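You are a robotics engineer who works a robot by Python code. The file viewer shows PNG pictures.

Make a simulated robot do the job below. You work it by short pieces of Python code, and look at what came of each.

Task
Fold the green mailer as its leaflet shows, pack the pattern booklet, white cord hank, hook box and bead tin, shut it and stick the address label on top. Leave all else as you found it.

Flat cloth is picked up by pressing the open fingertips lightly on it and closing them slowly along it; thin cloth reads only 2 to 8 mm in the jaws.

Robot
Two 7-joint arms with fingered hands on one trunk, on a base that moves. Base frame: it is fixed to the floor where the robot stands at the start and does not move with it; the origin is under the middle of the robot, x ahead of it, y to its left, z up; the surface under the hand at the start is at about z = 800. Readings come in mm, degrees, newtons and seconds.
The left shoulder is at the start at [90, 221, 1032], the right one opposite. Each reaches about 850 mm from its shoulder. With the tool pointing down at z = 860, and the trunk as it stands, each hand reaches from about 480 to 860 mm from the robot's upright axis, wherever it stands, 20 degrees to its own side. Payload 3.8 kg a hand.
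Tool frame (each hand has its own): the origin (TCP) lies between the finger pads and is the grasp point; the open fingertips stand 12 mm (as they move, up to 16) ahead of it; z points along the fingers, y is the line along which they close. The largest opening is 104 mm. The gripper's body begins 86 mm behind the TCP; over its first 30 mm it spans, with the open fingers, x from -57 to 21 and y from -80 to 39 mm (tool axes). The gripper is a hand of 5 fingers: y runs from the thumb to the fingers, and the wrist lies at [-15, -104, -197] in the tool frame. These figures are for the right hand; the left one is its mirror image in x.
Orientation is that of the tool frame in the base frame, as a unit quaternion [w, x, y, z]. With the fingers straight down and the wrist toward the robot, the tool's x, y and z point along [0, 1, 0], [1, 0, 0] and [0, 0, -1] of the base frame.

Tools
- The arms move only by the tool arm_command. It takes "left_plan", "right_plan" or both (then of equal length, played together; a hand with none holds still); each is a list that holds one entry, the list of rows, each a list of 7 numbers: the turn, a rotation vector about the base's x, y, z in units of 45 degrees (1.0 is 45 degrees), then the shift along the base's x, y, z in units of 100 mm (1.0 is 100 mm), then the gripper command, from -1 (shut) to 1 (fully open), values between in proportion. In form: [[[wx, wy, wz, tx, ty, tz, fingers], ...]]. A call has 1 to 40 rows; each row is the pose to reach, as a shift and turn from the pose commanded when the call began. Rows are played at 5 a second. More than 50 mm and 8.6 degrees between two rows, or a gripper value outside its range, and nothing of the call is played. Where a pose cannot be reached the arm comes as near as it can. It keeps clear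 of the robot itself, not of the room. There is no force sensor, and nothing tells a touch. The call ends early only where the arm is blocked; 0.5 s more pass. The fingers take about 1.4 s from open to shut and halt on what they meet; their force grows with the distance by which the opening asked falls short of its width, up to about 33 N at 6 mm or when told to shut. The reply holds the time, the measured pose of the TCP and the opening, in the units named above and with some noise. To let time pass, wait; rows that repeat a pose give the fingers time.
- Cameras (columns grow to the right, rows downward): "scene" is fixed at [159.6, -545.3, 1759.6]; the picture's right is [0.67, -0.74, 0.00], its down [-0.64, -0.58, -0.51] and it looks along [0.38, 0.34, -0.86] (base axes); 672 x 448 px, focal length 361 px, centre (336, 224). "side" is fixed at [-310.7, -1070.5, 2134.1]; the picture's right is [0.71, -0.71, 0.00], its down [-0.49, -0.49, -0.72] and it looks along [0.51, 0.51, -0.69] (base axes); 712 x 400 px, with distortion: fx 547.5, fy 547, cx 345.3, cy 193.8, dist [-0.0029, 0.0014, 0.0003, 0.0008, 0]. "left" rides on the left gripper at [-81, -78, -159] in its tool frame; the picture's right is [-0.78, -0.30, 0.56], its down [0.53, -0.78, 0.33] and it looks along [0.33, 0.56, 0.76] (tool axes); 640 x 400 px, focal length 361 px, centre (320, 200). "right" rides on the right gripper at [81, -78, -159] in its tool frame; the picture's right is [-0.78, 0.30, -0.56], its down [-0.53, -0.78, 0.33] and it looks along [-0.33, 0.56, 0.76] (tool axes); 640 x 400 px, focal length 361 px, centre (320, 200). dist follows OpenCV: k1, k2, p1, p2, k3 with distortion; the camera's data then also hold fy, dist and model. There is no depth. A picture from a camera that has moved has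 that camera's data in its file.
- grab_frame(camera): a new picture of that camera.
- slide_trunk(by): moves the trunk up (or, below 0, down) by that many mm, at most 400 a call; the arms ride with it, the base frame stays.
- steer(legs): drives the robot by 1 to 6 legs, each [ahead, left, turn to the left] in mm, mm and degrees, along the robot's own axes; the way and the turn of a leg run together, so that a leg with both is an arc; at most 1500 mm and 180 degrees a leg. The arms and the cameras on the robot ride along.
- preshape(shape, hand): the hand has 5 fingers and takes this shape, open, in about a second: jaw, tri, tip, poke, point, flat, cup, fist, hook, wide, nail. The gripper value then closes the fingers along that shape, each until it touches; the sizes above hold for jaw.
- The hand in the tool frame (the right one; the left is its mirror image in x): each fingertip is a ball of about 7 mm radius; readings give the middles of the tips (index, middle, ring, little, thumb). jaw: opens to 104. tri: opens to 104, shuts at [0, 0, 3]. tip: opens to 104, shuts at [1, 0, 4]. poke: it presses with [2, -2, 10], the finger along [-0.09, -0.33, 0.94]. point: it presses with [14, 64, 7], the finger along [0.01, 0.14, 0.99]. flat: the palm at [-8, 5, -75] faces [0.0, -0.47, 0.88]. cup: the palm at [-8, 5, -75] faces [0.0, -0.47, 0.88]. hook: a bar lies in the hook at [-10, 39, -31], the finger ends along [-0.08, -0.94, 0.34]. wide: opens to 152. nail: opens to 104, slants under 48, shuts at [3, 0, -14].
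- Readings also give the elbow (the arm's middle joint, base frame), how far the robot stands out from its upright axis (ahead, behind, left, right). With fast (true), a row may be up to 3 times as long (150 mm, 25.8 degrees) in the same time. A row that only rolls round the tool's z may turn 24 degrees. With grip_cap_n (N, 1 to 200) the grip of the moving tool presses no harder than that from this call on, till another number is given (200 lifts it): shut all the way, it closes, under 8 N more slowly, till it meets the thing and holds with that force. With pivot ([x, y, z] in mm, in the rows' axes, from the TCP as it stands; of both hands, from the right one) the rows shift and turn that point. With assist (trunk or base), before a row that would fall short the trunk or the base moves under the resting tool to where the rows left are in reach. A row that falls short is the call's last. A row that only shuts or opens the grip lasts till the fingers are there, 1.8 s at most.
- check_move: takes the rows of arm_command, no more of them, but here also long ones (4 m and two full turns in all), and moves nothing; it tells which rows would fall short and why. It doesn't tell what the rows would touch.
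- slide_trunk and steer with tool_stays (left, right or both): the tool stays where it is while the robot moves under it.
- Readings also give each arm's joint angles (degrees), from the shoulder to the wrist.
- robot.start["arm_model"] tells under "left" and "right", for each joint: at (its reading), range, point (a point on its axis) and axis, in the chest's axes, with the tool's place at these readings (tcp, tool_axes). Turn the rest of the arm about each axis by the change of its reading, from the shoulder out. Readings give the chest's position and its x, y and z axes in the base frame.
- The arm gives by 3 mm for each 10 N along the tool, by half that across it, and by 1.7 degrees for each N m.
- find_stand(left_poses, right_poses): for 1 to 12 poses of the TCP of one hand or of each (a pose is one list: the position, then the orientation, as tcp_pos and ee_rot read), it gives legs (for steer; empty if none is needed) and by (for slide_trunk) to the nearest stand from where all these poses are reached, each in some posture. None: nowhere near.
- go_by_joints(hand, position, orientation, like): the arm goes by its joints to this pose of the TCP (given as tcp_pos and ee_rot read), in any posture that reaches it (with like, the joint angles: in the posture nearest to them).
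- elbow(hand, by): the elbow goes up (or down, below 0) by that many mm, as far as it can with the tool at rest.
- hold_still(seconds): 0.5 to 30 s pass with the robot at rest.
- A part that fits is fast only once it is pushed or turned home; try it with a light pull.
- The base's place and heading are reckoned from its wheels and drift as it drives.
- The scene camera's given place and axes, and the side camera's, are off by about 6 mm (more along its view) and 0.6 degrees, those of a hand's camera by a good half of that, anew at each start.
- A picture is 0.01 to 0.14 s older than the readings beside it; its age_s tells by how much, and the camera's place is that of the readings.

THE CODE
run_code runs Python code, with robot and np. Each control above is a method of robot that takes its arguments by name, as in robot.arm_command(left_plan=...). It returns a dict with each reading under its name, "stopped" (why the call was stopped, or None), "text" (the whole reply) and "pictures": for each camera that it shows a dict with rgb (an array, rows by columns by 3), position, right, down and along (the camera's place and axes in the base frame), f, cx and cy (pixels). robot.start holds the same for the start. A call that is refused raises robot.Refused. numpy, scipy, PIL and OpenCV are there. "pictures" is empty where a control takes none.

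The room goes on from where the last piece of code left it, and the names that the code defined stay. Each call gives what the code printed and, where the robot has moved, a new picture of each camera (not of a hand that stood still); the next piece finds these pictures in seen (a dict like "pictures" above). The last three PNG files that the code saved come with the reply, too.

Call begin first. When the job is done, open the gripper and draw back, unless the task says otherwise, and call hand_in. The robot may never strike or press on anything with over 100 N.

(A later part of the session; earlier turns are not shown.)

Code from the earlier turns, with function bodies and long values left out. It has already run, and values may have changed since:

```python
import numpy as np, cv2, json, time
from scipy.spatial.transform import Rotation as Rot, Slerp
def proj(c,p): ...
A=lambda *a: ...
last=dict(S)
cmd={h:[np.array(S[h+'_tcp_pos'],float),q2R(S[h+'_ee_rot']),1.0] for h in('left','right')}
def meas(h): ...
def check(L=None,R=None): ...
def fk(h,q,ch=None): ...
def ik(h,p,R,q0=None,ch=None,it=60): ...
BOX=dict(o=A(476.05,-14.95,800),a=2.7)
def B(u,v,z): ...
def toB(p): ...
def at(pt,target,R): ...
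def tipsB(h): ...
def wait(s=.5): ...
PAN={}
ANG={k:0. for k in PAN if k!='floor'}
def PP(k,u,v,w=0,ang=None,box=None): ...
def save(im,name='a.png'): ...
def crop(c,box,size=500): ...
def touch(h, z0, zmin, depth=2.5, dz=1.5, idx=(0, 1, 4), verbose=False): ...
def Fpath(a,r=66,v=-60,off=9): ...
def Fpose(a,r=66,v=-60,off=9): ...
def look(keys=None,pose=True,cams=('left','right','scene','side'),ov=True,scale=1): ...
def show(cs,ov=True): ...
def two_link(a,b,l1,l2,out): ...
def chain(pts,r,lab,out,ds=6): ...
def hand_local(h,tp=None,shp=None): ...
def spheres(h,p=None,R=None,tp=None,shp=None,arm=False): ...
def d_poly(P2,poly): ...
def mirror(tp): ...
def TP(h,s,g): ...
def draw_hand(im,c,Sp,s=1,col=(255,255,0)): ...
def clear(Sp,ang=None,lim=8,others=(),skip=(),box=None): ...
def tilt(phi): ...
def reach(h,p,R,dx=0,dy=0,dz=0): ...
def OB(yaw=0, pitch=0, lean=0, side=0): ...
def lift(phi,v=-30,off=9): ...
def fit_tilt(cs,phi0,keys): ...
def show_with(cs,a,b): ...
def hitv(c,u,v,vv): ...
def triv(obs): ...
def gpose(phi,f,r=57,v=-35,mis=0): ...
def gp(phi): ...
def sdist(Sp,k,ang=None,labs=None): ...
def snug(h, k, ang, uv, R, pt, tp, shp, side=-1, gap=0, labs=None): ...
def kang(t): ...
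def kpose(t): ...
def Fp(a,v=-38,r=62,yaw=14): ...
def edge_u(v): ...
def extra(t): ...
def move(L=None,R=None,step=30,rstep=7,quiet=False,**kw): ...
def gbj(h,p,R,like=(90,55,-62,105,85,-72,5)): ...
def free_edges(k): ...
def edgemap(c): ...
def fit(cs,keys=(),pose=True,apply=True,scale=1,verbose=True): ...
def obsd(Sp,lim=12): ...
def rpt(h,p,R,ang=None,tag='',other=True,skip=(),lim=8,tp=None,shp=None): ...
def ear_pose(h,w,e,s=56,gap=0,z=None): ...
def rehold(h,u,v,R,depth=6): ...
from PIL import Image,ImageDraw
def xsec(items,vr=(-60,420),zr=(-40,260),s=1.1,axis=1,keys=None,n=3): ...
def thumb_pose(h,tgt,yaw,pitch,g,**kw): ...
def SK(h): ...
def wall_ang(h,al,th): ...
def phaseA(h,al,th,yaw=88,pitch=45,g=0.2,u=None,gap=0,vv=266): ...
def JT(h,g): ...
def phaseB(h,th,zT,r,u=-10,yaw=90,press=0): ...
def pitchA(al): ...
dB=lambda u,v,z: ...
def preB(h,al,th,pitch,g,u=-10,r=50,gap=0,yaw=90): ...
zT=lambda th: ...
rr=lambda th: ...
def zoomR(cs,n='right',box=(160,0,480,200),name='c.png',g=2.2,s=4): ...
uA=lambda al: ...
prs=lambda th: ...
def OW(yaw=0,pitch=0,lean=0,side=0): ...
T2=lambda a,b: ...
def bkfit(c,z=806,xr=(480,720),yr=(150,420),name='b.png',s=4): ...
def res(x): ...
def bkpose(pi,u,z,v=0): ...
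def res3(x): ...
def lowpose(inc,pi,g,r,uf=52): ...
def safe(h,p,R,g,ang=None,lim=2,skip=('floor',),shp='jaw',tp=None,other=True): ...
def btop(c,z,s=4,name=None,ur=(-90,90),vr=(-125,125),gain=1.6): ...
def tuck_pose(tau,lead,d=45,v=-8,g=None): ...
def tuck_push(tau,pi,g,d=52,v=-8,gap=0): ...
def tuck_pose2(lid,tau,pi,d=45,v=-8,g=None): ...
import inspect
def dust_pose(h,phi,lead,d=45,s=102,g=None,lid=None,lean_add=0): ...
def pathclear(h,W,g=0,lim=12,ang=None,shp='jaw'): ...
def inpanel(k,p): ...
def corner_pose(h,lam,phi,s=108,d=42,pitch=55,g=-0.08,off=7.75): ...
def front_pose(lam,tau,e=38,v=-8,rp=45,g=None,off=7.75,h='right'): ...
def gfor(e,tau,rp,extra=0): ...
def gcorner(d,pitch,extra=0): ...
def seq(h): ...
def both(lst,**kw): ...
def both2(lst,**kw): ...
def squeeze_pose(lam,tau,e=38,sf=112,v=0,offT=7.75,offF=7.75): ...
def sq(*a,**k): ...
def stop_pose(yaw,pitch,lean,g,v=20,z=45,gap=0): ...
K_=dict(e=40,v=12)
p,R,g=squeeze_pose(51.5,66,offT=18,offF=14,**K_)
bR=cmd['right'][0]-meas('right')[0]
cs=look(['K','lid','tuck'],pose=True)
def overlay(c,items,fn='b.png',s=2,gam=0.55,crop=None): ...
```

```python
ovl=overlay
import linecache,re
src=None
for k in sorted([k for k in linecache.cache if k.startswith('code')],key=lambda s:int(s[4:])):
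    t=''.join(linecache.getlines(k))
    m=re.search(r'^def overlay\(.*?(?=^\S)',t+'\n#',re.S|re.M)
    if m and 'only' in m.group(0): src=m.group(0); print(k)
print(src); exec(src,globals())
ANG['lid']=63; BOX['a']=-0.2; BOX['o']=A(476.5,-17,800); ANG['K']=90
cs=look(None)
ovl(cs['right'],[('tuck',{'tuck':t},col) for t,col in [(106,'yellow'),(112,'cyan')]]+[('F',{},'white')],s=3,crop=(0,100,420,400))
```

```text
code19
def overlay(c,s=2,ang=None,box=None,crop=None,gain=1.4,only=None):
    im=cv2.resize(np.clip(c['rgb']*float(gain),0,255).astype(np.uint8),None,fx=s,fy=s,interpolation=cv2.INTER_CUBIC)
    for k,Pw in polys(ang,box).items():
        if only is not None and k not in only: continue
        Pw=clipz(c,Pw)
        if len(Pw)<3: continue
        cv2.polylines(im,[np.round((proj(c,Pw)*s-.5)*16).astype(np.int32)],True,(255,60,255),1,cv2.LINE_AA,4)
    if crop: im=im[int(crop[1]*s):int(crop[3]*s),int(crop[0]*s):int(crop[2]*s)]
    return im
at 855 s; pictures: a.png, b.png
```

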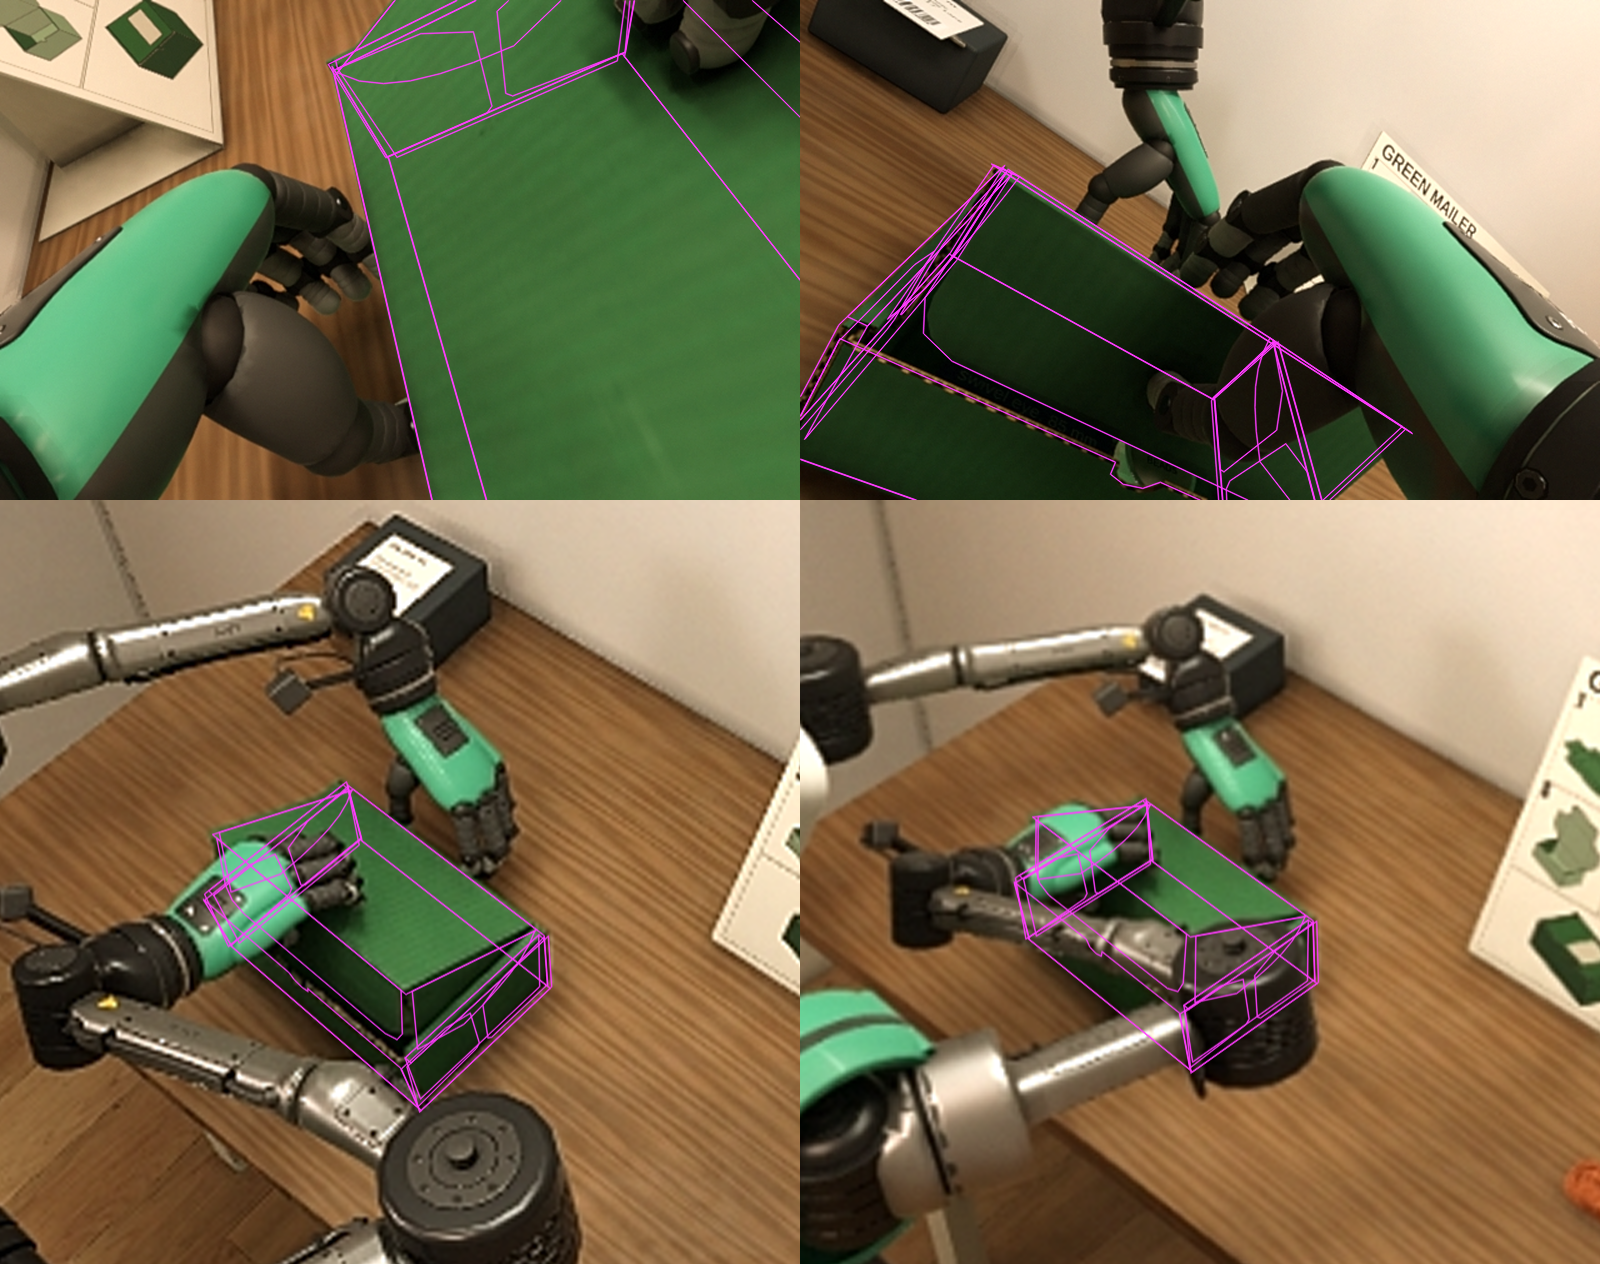

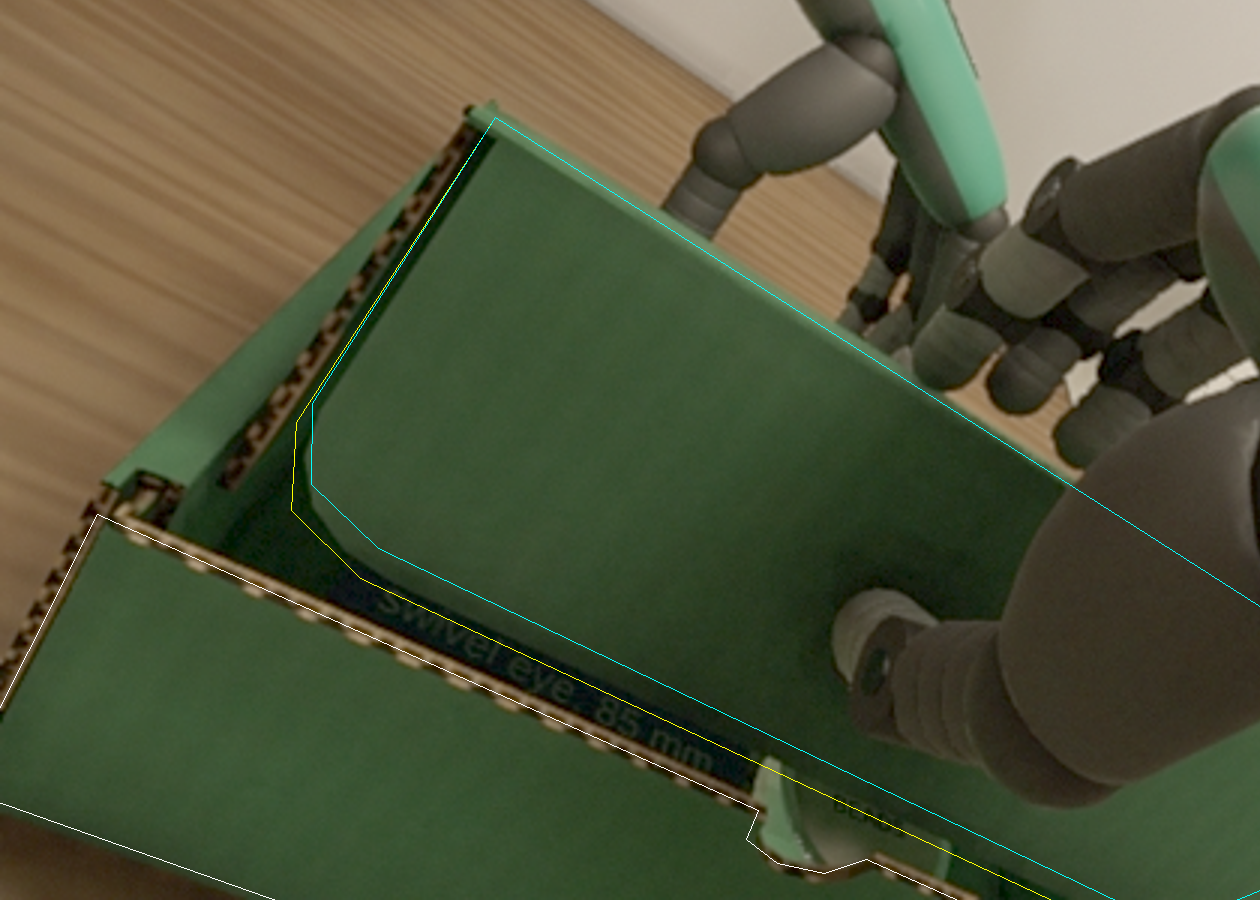

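```python
def press_pose(lam,sf=112,pitch=20,g=0.3,v=12,offF=7.75):
    R=OB(0,pitch); Fp=PP('lid',156+sf,v,-offF,ang={'lid':lam+90-ANG['K']})
    t=JT('right',g); return at(A(0,t[0][1],3.6),Fp,R)+bR,R,g
W=[sq(68.5,108,offF=7,**K_),press_pose(69,pitch=27,g=0.0,offF=7),press_pose(70,pitch=18,g=0.3,offF=7)]
for w,lam in zip(W,[68.5,69,70]): rpt('right',w[0]-bR,w[1],ang={'lid':lam,'tuck':100},tp=JT('right',w[2]),shp='jaw',lim=12)
r=check(R=W+[press_pose(80),press_pose(91)])
move(R=W,step=9,rstep=8)
ANG['lid']=70; ANG['tuck']=98
cs=look(['K','lid'],pose=False)
```

```text
ok[74, 27, -87, 131, -7, -103, 85] thumb-F+:10 index-lid-:-2 middle-lid-:-1 ring-lid-:2 little-lid-:10 thumb-tuck-:-7 
 ok[87, 27, -92, 131, 12, -103, 94] thumb-F-:10 index-lid-:-1 middle-lid-:-1 ring-lid-:2 little-lid-:11 thumb-tuck-:5 
 ok[98, 27, -94, 130, 30, -99, 99] index-lid-:-1 middle-lid-:-1 ring-lid-:2 
every row is in reach
right fingertips at the last pose, as now bent (base frame): [[428.0, 1.0, 881.0], [433.0, -16.0, 883.0], [426.0, -32.0, 885.0], [424.0, -47.0, 898.0], [377.0, -5.0, 864.0]]
right p [411.5  -3.7 916.1] err [2.5 2.3 0.3] rerr [-0.1  0.1  0.1] gap 69.5 jaw J [103, 26, -98, 130, 34, -97, 103] elb [296, -347, 1108]
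fit o [476.5 -17.  800. ] a -0.2 {'K': 92.8, 'lid': 61.0}
at 857 s; pictures: scene, right, side, a.png
```

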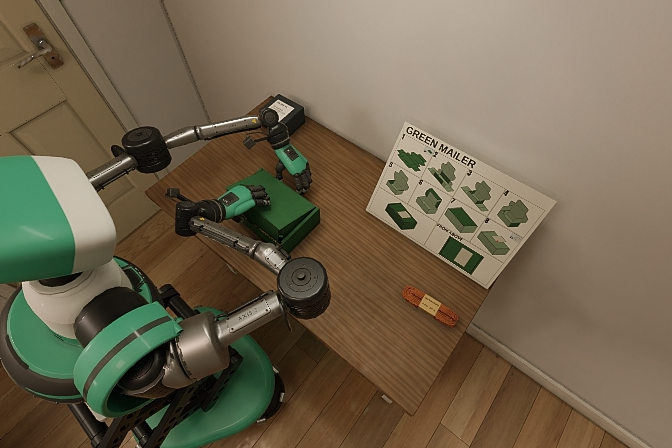

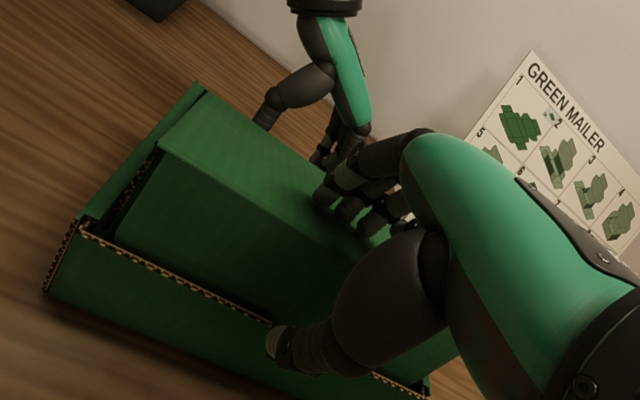

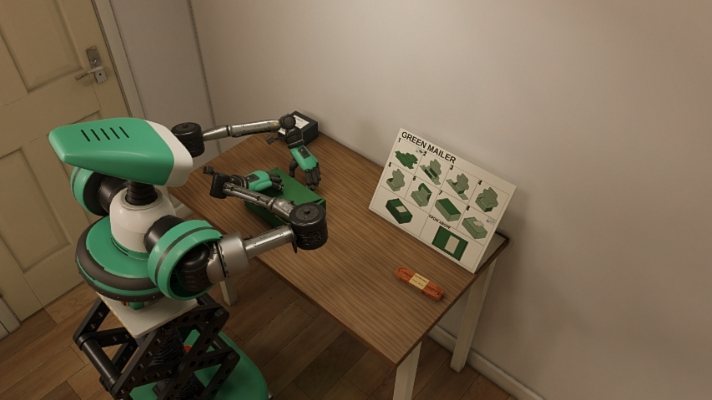

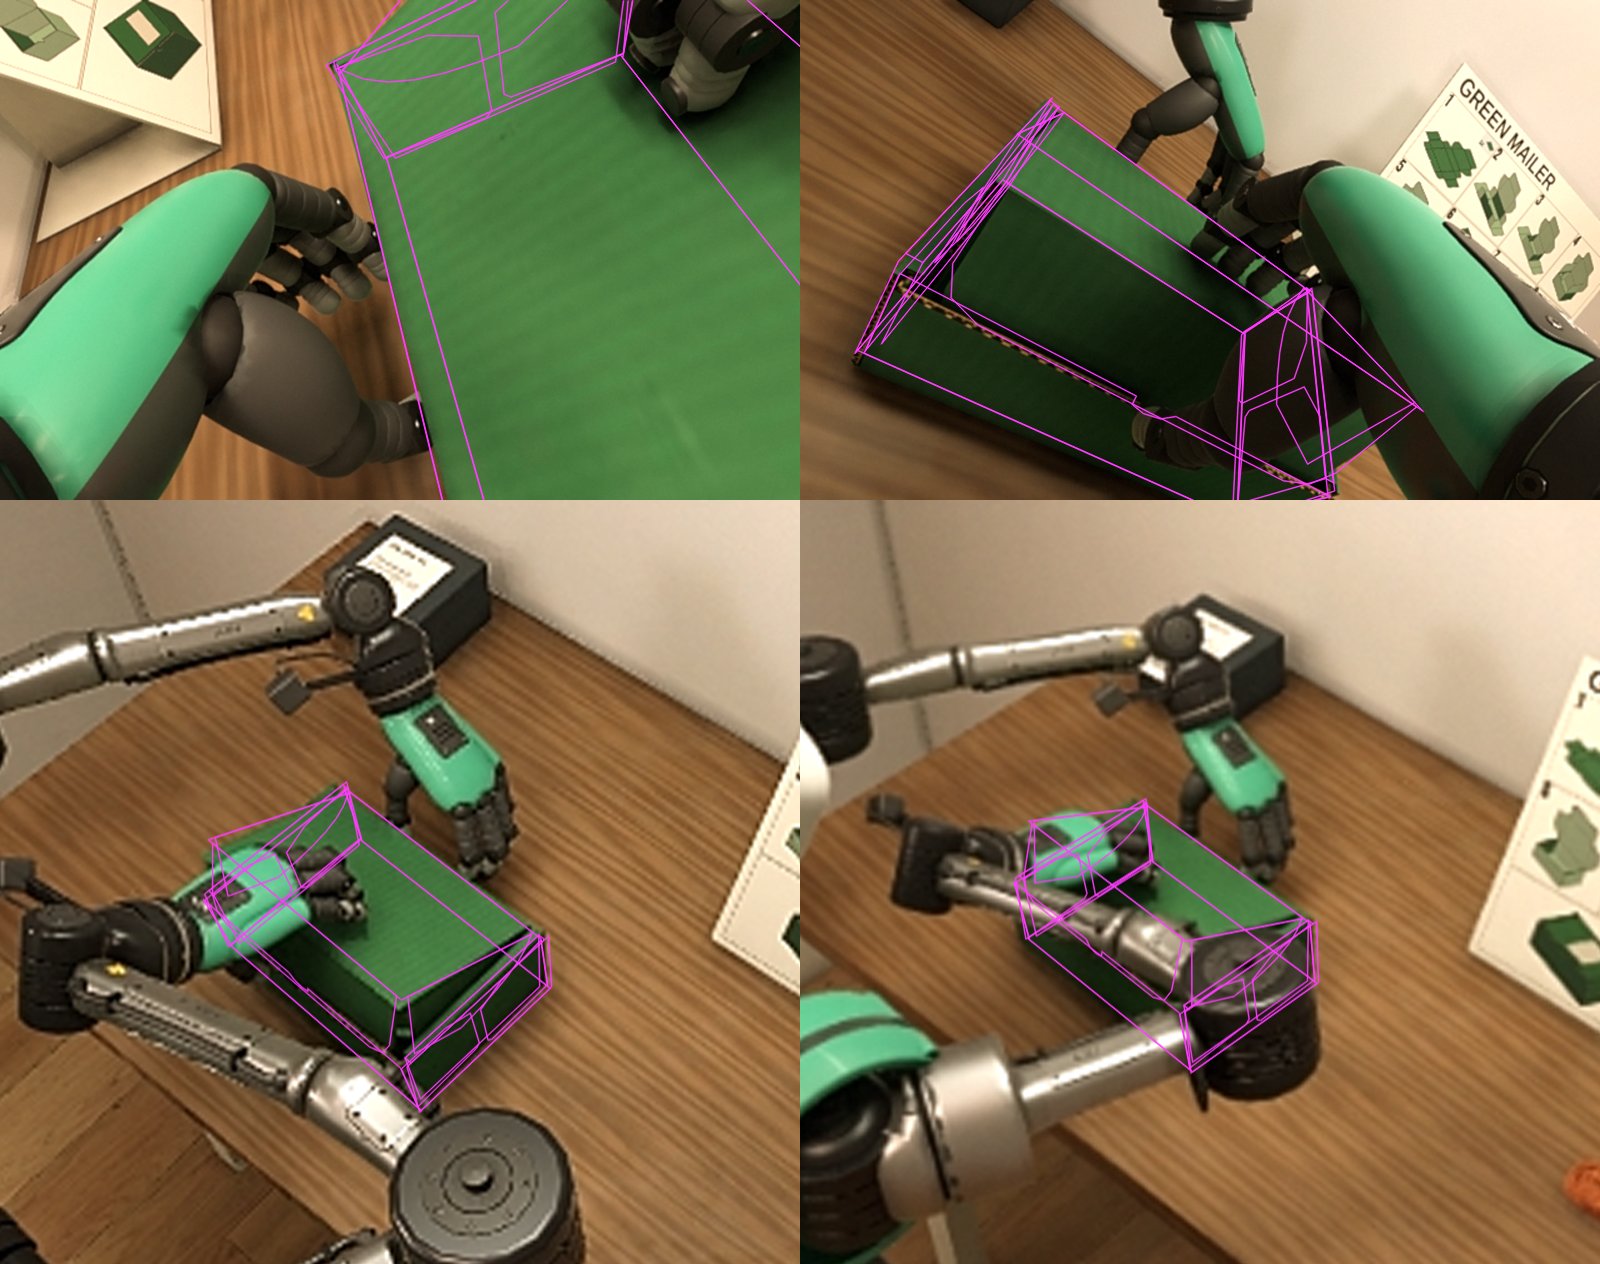

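```python
ANG['K']=90; BOX['o']=A(474,-17,800)
move(R=[press_pose(lam,sf=114,pitch=18,offF=7) for lam in (76,83,90)],step=5)
ANG['lid']=89; ANG['tuck']=93
cs=look(['K','lid','F'],pose=True)
print(tipsB('right'))
```

```text
right p [397.2  -4.9 878.7] err [1.8 1.  0.8] rerr [-0.2 -0.2  0.2] gap 68.3 jaw J [100, 25, -103, 131, 28, -98, 107] elb [296, -339, 1095]
fit o [472.  -18.7 800. ] a 1.16 {'K': 89.8, 'lid': 61.9, 'F': 87.0}
[[ -34.43816291   20.26357849   87.83930913]
 [ -35.23482542    3.27582571   87.63538696]
 [ -36.44131279  -12.89069203   91.92118824]
 [ -38.8004266   -28.10973371  104.55706385]
 [-113.18287387   15.93044235   63.53201747]]
at 859 s; pictures: scene, right, side, a.png
```

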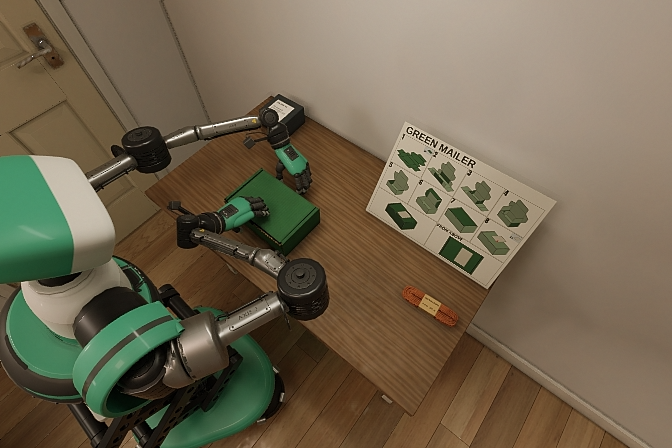

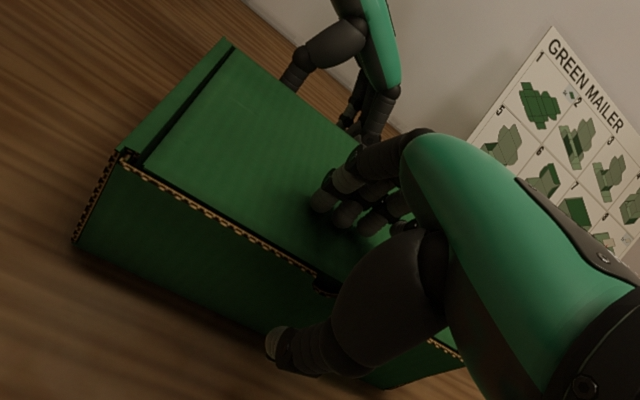

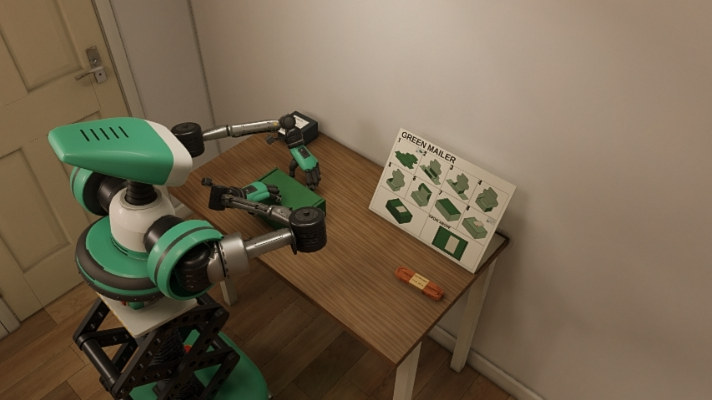

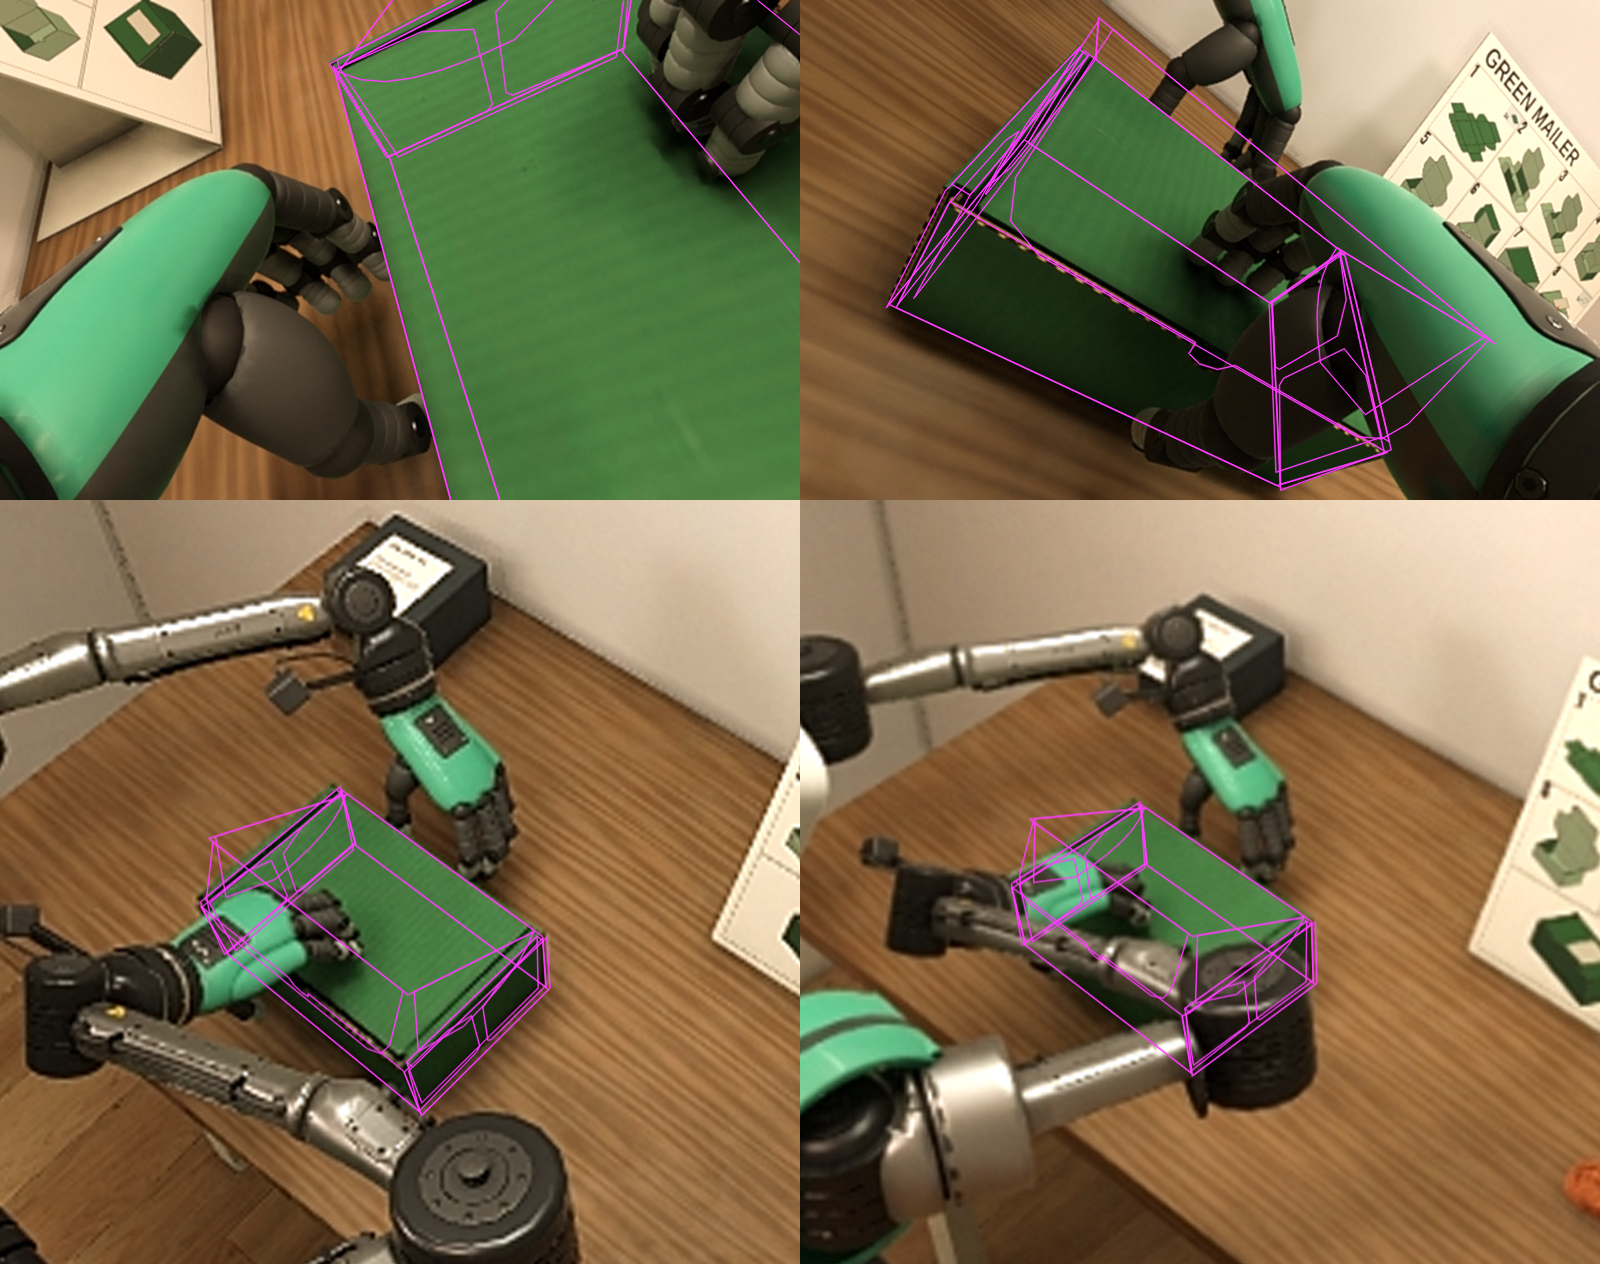

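```python
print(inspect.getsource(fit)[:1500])
ANG['lid']=90; ANG['K']=90
p,R,g=cmd['right']
move(R=(p+A(0,0,-3.5),R,None),step=2); print(tipsB('right')[:2].round(1))
wait(2)
move(R=(p+A(0,0,25),R,None),step=5)
wait(2)
cs=look(None)
ovl(cs['right'],[('lid',{'lid':t},col) for t,col in [(90,'yellow'),(87,'cyan'),(84,'red')]]+[('F',{},'white')],s=3,crop=(0,0,420,400))
```

```text
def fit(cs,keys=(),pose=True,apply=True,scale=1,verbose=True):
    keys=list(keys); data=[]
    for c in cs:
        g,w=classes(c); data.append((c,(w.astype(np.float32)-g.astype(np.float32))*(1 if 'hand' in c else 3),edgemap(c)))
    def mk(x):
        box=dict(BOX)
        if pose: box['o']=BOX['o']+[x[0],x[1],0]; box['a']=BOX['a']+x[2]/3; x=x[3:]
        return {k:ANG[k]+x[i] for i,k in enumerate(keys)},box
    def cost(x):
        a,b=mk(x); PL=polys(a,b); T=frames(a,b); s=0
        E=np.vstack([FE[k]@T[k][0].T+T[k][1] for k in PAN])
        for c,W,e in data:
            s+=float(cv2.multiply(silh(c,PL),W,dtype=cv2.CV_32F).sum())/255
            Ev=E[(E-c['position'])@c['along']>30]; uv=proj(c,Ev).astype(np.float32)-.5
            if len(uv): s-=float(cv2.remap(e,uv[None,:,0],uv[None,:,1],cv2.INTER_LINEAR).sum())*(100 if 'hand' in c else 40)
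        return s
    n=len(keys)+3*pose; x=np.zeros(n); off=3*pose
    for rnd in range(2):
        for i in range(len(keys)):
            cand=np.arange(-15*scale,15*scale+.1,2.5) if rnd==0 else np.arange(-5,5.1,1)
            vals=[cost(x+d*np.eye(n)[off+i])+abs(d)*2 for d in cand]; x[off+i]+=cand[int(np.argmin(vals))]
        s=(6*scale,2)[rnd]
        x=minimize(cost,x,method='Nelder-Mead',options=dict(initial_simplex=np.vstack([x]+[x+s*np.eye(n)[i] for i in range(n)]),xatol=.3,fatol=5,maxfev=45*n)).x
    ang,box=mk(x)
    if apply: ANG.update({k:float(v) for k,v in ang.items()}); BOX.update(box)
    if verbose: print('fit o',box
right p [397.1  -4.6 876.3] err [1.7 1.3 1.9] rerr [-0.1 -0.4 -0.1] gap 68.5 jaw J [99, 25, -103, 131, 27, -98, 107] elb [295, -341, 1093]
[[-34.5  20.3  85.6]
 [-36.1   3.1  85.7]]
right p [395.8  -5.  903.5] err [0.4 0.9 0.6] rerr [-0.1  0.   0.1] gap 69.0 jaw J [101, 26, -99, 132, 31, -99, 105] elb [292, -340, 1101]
at 866 s; pictures: scene, right, side, a.png, b.png
```

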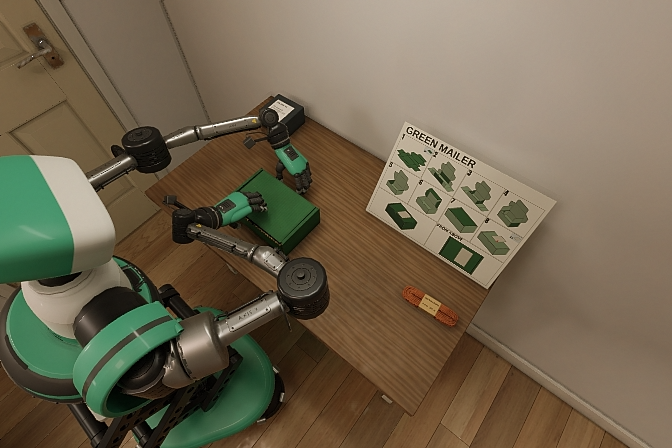

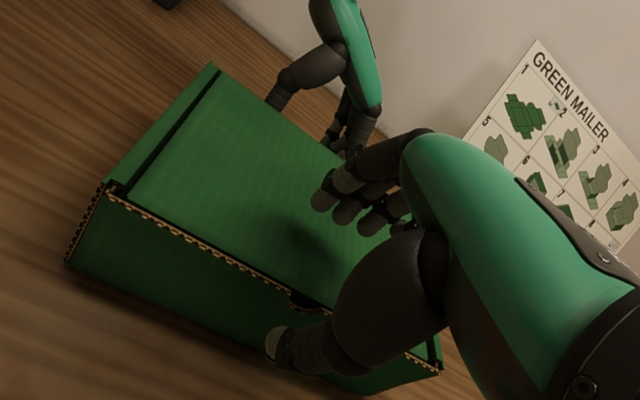

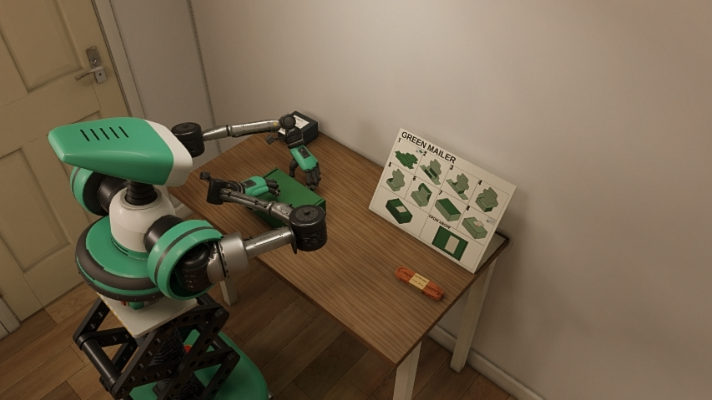

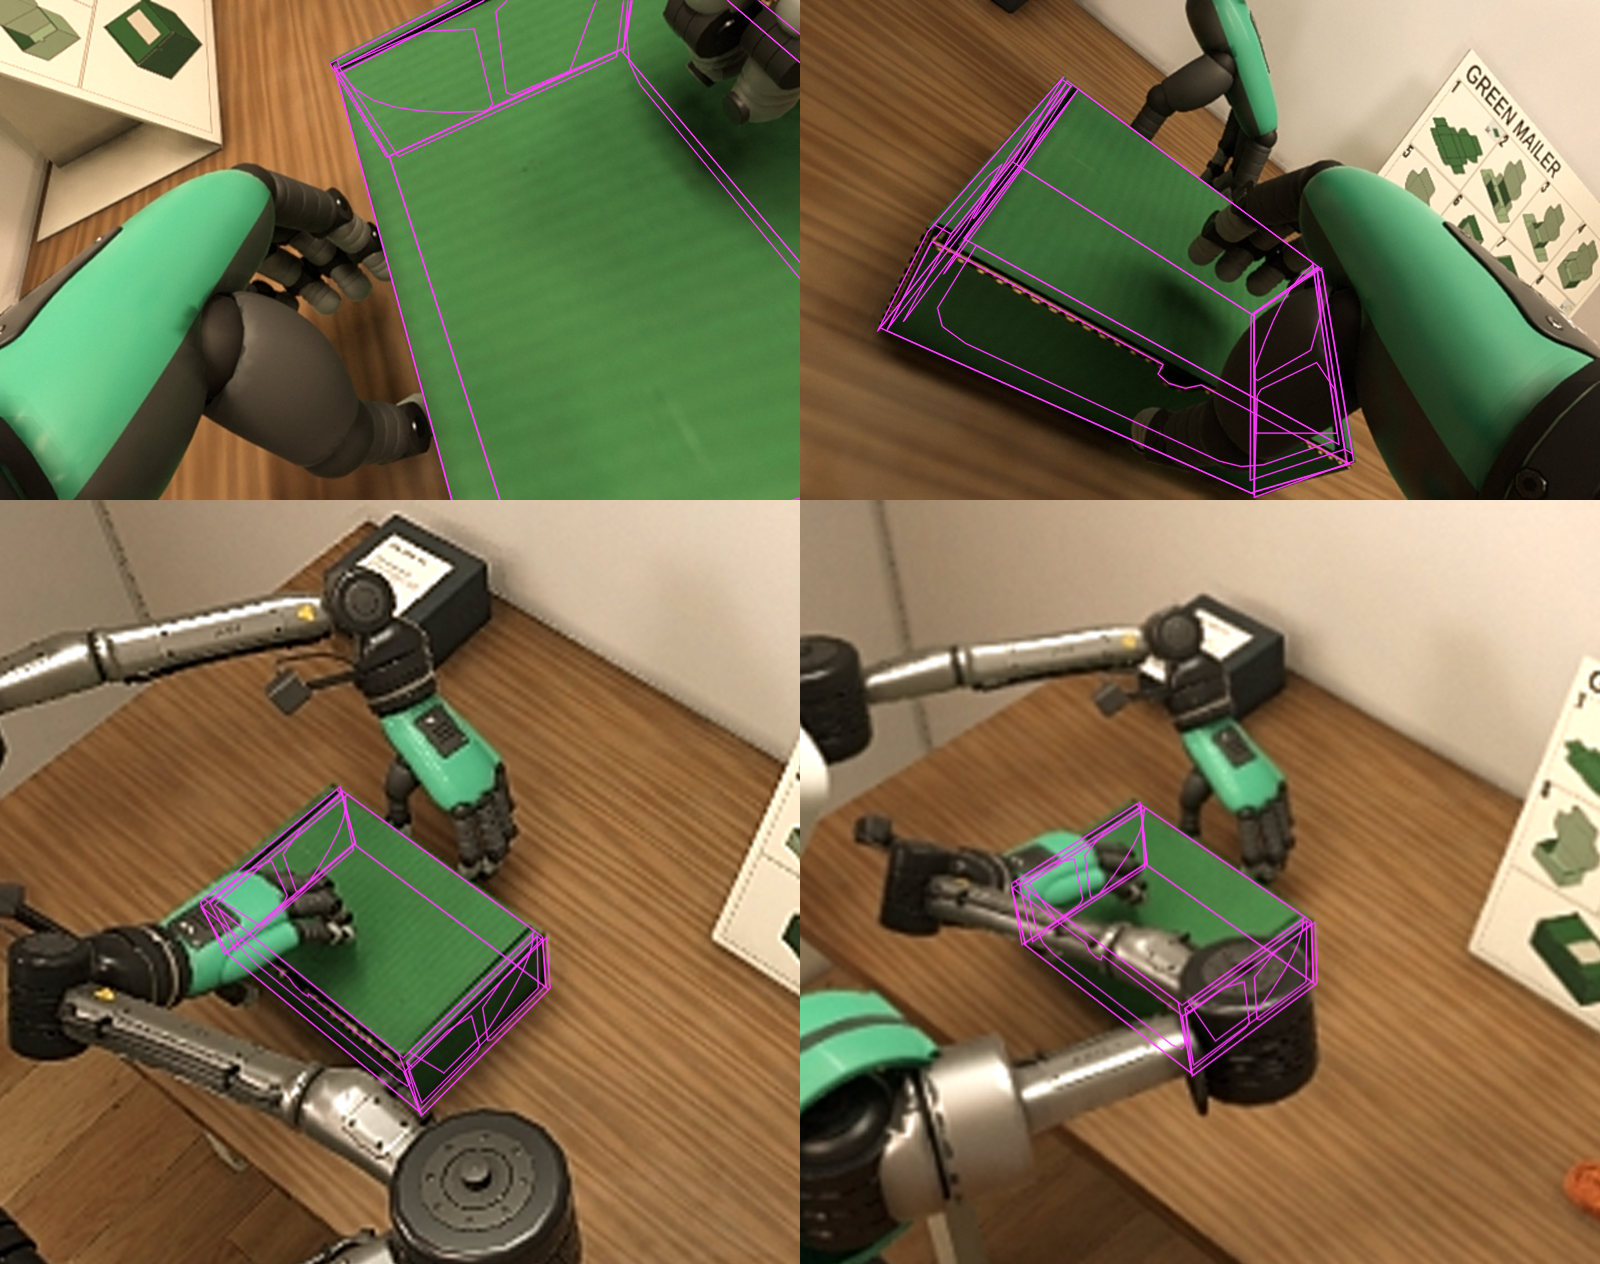

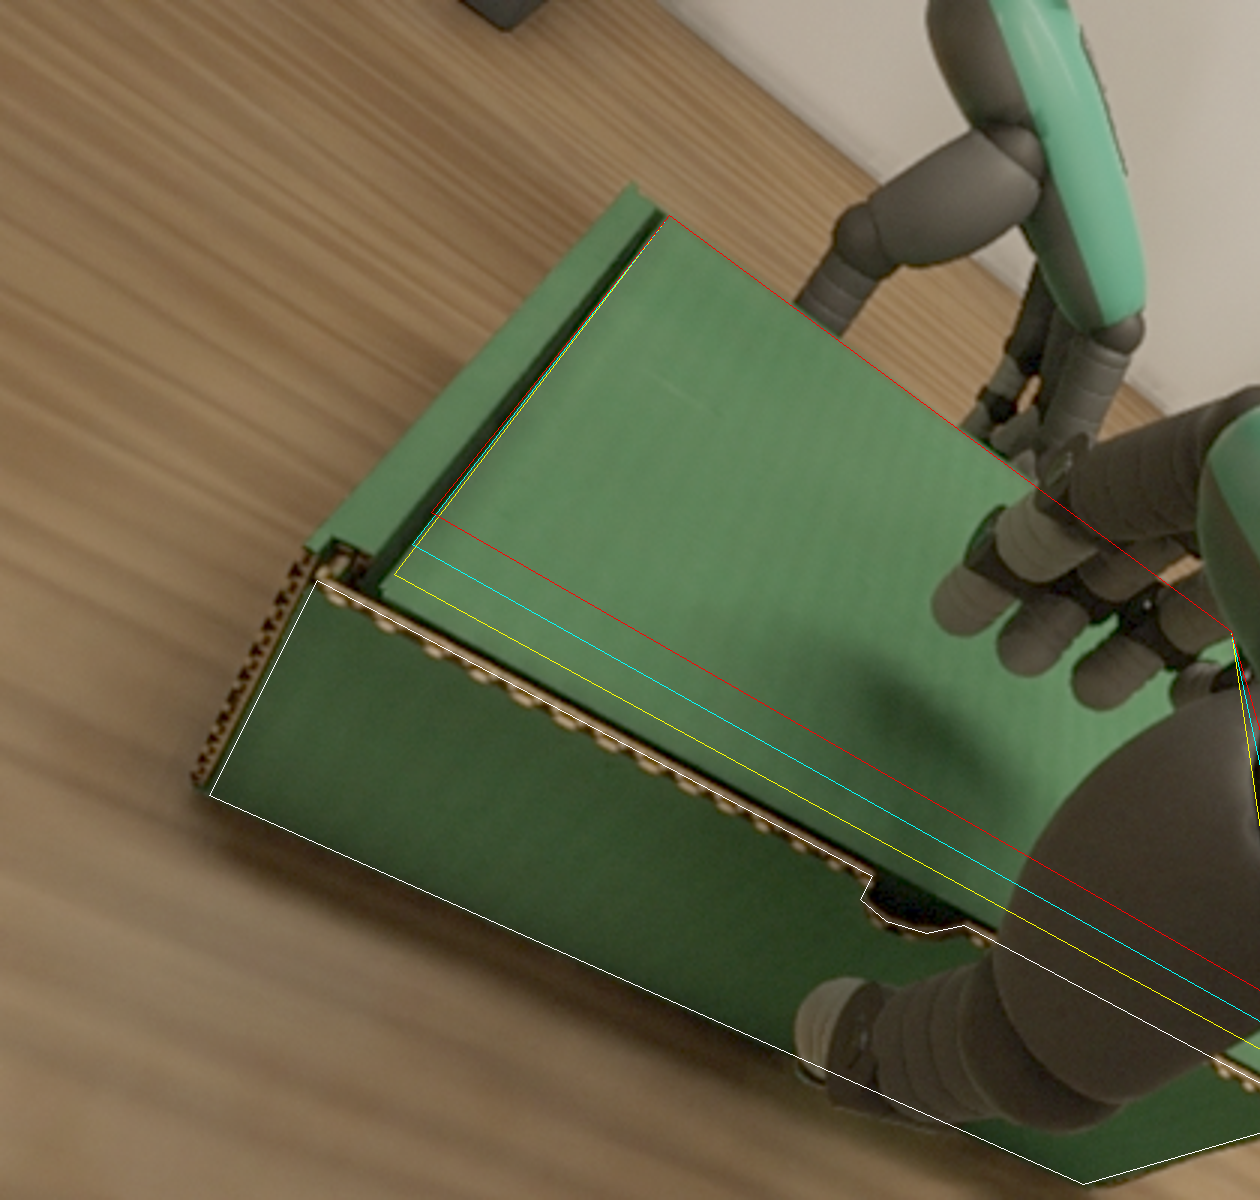

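```python
ANG['lid']=91.5; ANG['tuck']=90
pl,Rl,gl=cmd['left']; pr,Rr,gr=cmd['right']
WL=[(pl+dB(10,0,0),Rl,None),(pl+dB(12,10,90),Rl,None),(B(20,150,230),OB(-80,20,lean=10),None)]
WR=[(pr+dB(0,0,20),Rr,None),(B(-40,-40,170),OB(10,15),None),(B(0,-220,190),OB(35,10),None)]
check(L=WL); check(R=WR)
move(L=WL,R=WR,step=25)
q0=np.array(last['left_joint angles'],float)
pT,RT=A(580,240,1000),OW(4.6,35)
qT,e,er,_=ik('left',pT,RT,[70,40,-60,110,20,-70,50],it=100); print(qT.round(),e,er)
for t in np.linspace(0,1,9):
    pp,RR,pts,axs=fk('left',q0+(qT-q0)*t,None)
    Sp=spheres('left',pp,Rot.from_matrix(RR),JT('left',0),'jaw')
    print(round(t,2),pp.round(),clear(Sp,lim=40,others=[spheres('right')]),obsd(Sp),Sp[:,0].max().round())
cs=look(['F'],pose=True)
```

```text
every row is in reach
left fingertips at the last pose, as now bent (base frame): [[491.0, 100.0, 1036.0], [508.0, 103.0, 1033.0], [525.0, 108.0, 1034.0], [540.0, 112.0, 1043.0], [480.0, 163.0, 1015.0]]
every row is in reach
right fingertips at the last pose, as now bent (base frame): [[507.0, -209.0, 993.0], [517.0, -222.0, 993.0], [526.0, -236.0, 997.0], [535.0, -248.0, 1010.0], [445.0, -262.0, 980.0]]
left p [ 487.7  132.4 1028.9] err [-1.2  0.7 -1.1] rerr [-0.2 -0.1 -0.4] gap 52.1 jaw J [90, 57, -63, 89, -52, 73, 137] elb [206, 431, 1084]
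right p [ 477.9 -237.8  990.3] err [1.4 0.8 0.3] rerr [ 0.3 -0.1 -0. ] gap 69.0 jaw J [108, 78, -87, 118, 92, -50, 5] elb [104, -520, 1118]
[ 62.  67. -47. 122.  19. -61.  64.] 0.001982941173572423 0.00028606231516229515
0.0 [ 488.  133. 1028.]   544.0
0.12 [ 510.   93. 1064.]   558.0
0.25 [ 535.   74. 1104.]   578.0
0.38 [ 562.   77. 1136.]   601.0
0.5 [ 589.   98. 1151.]   623.0
0.62 [ 612.  131. 1142.]   639.0
0.75 [ 622.  169. 1110.]   648.0
0.88 [ 613.  207. 1059.]   638.0
1.0 [ 580.  240. 1000.]   609.0
fit o [471.8 -17.6 800. ] a 1.52 {'F': 88.2}
at 869 s; pictures: scene, right, left, side, a.png
```

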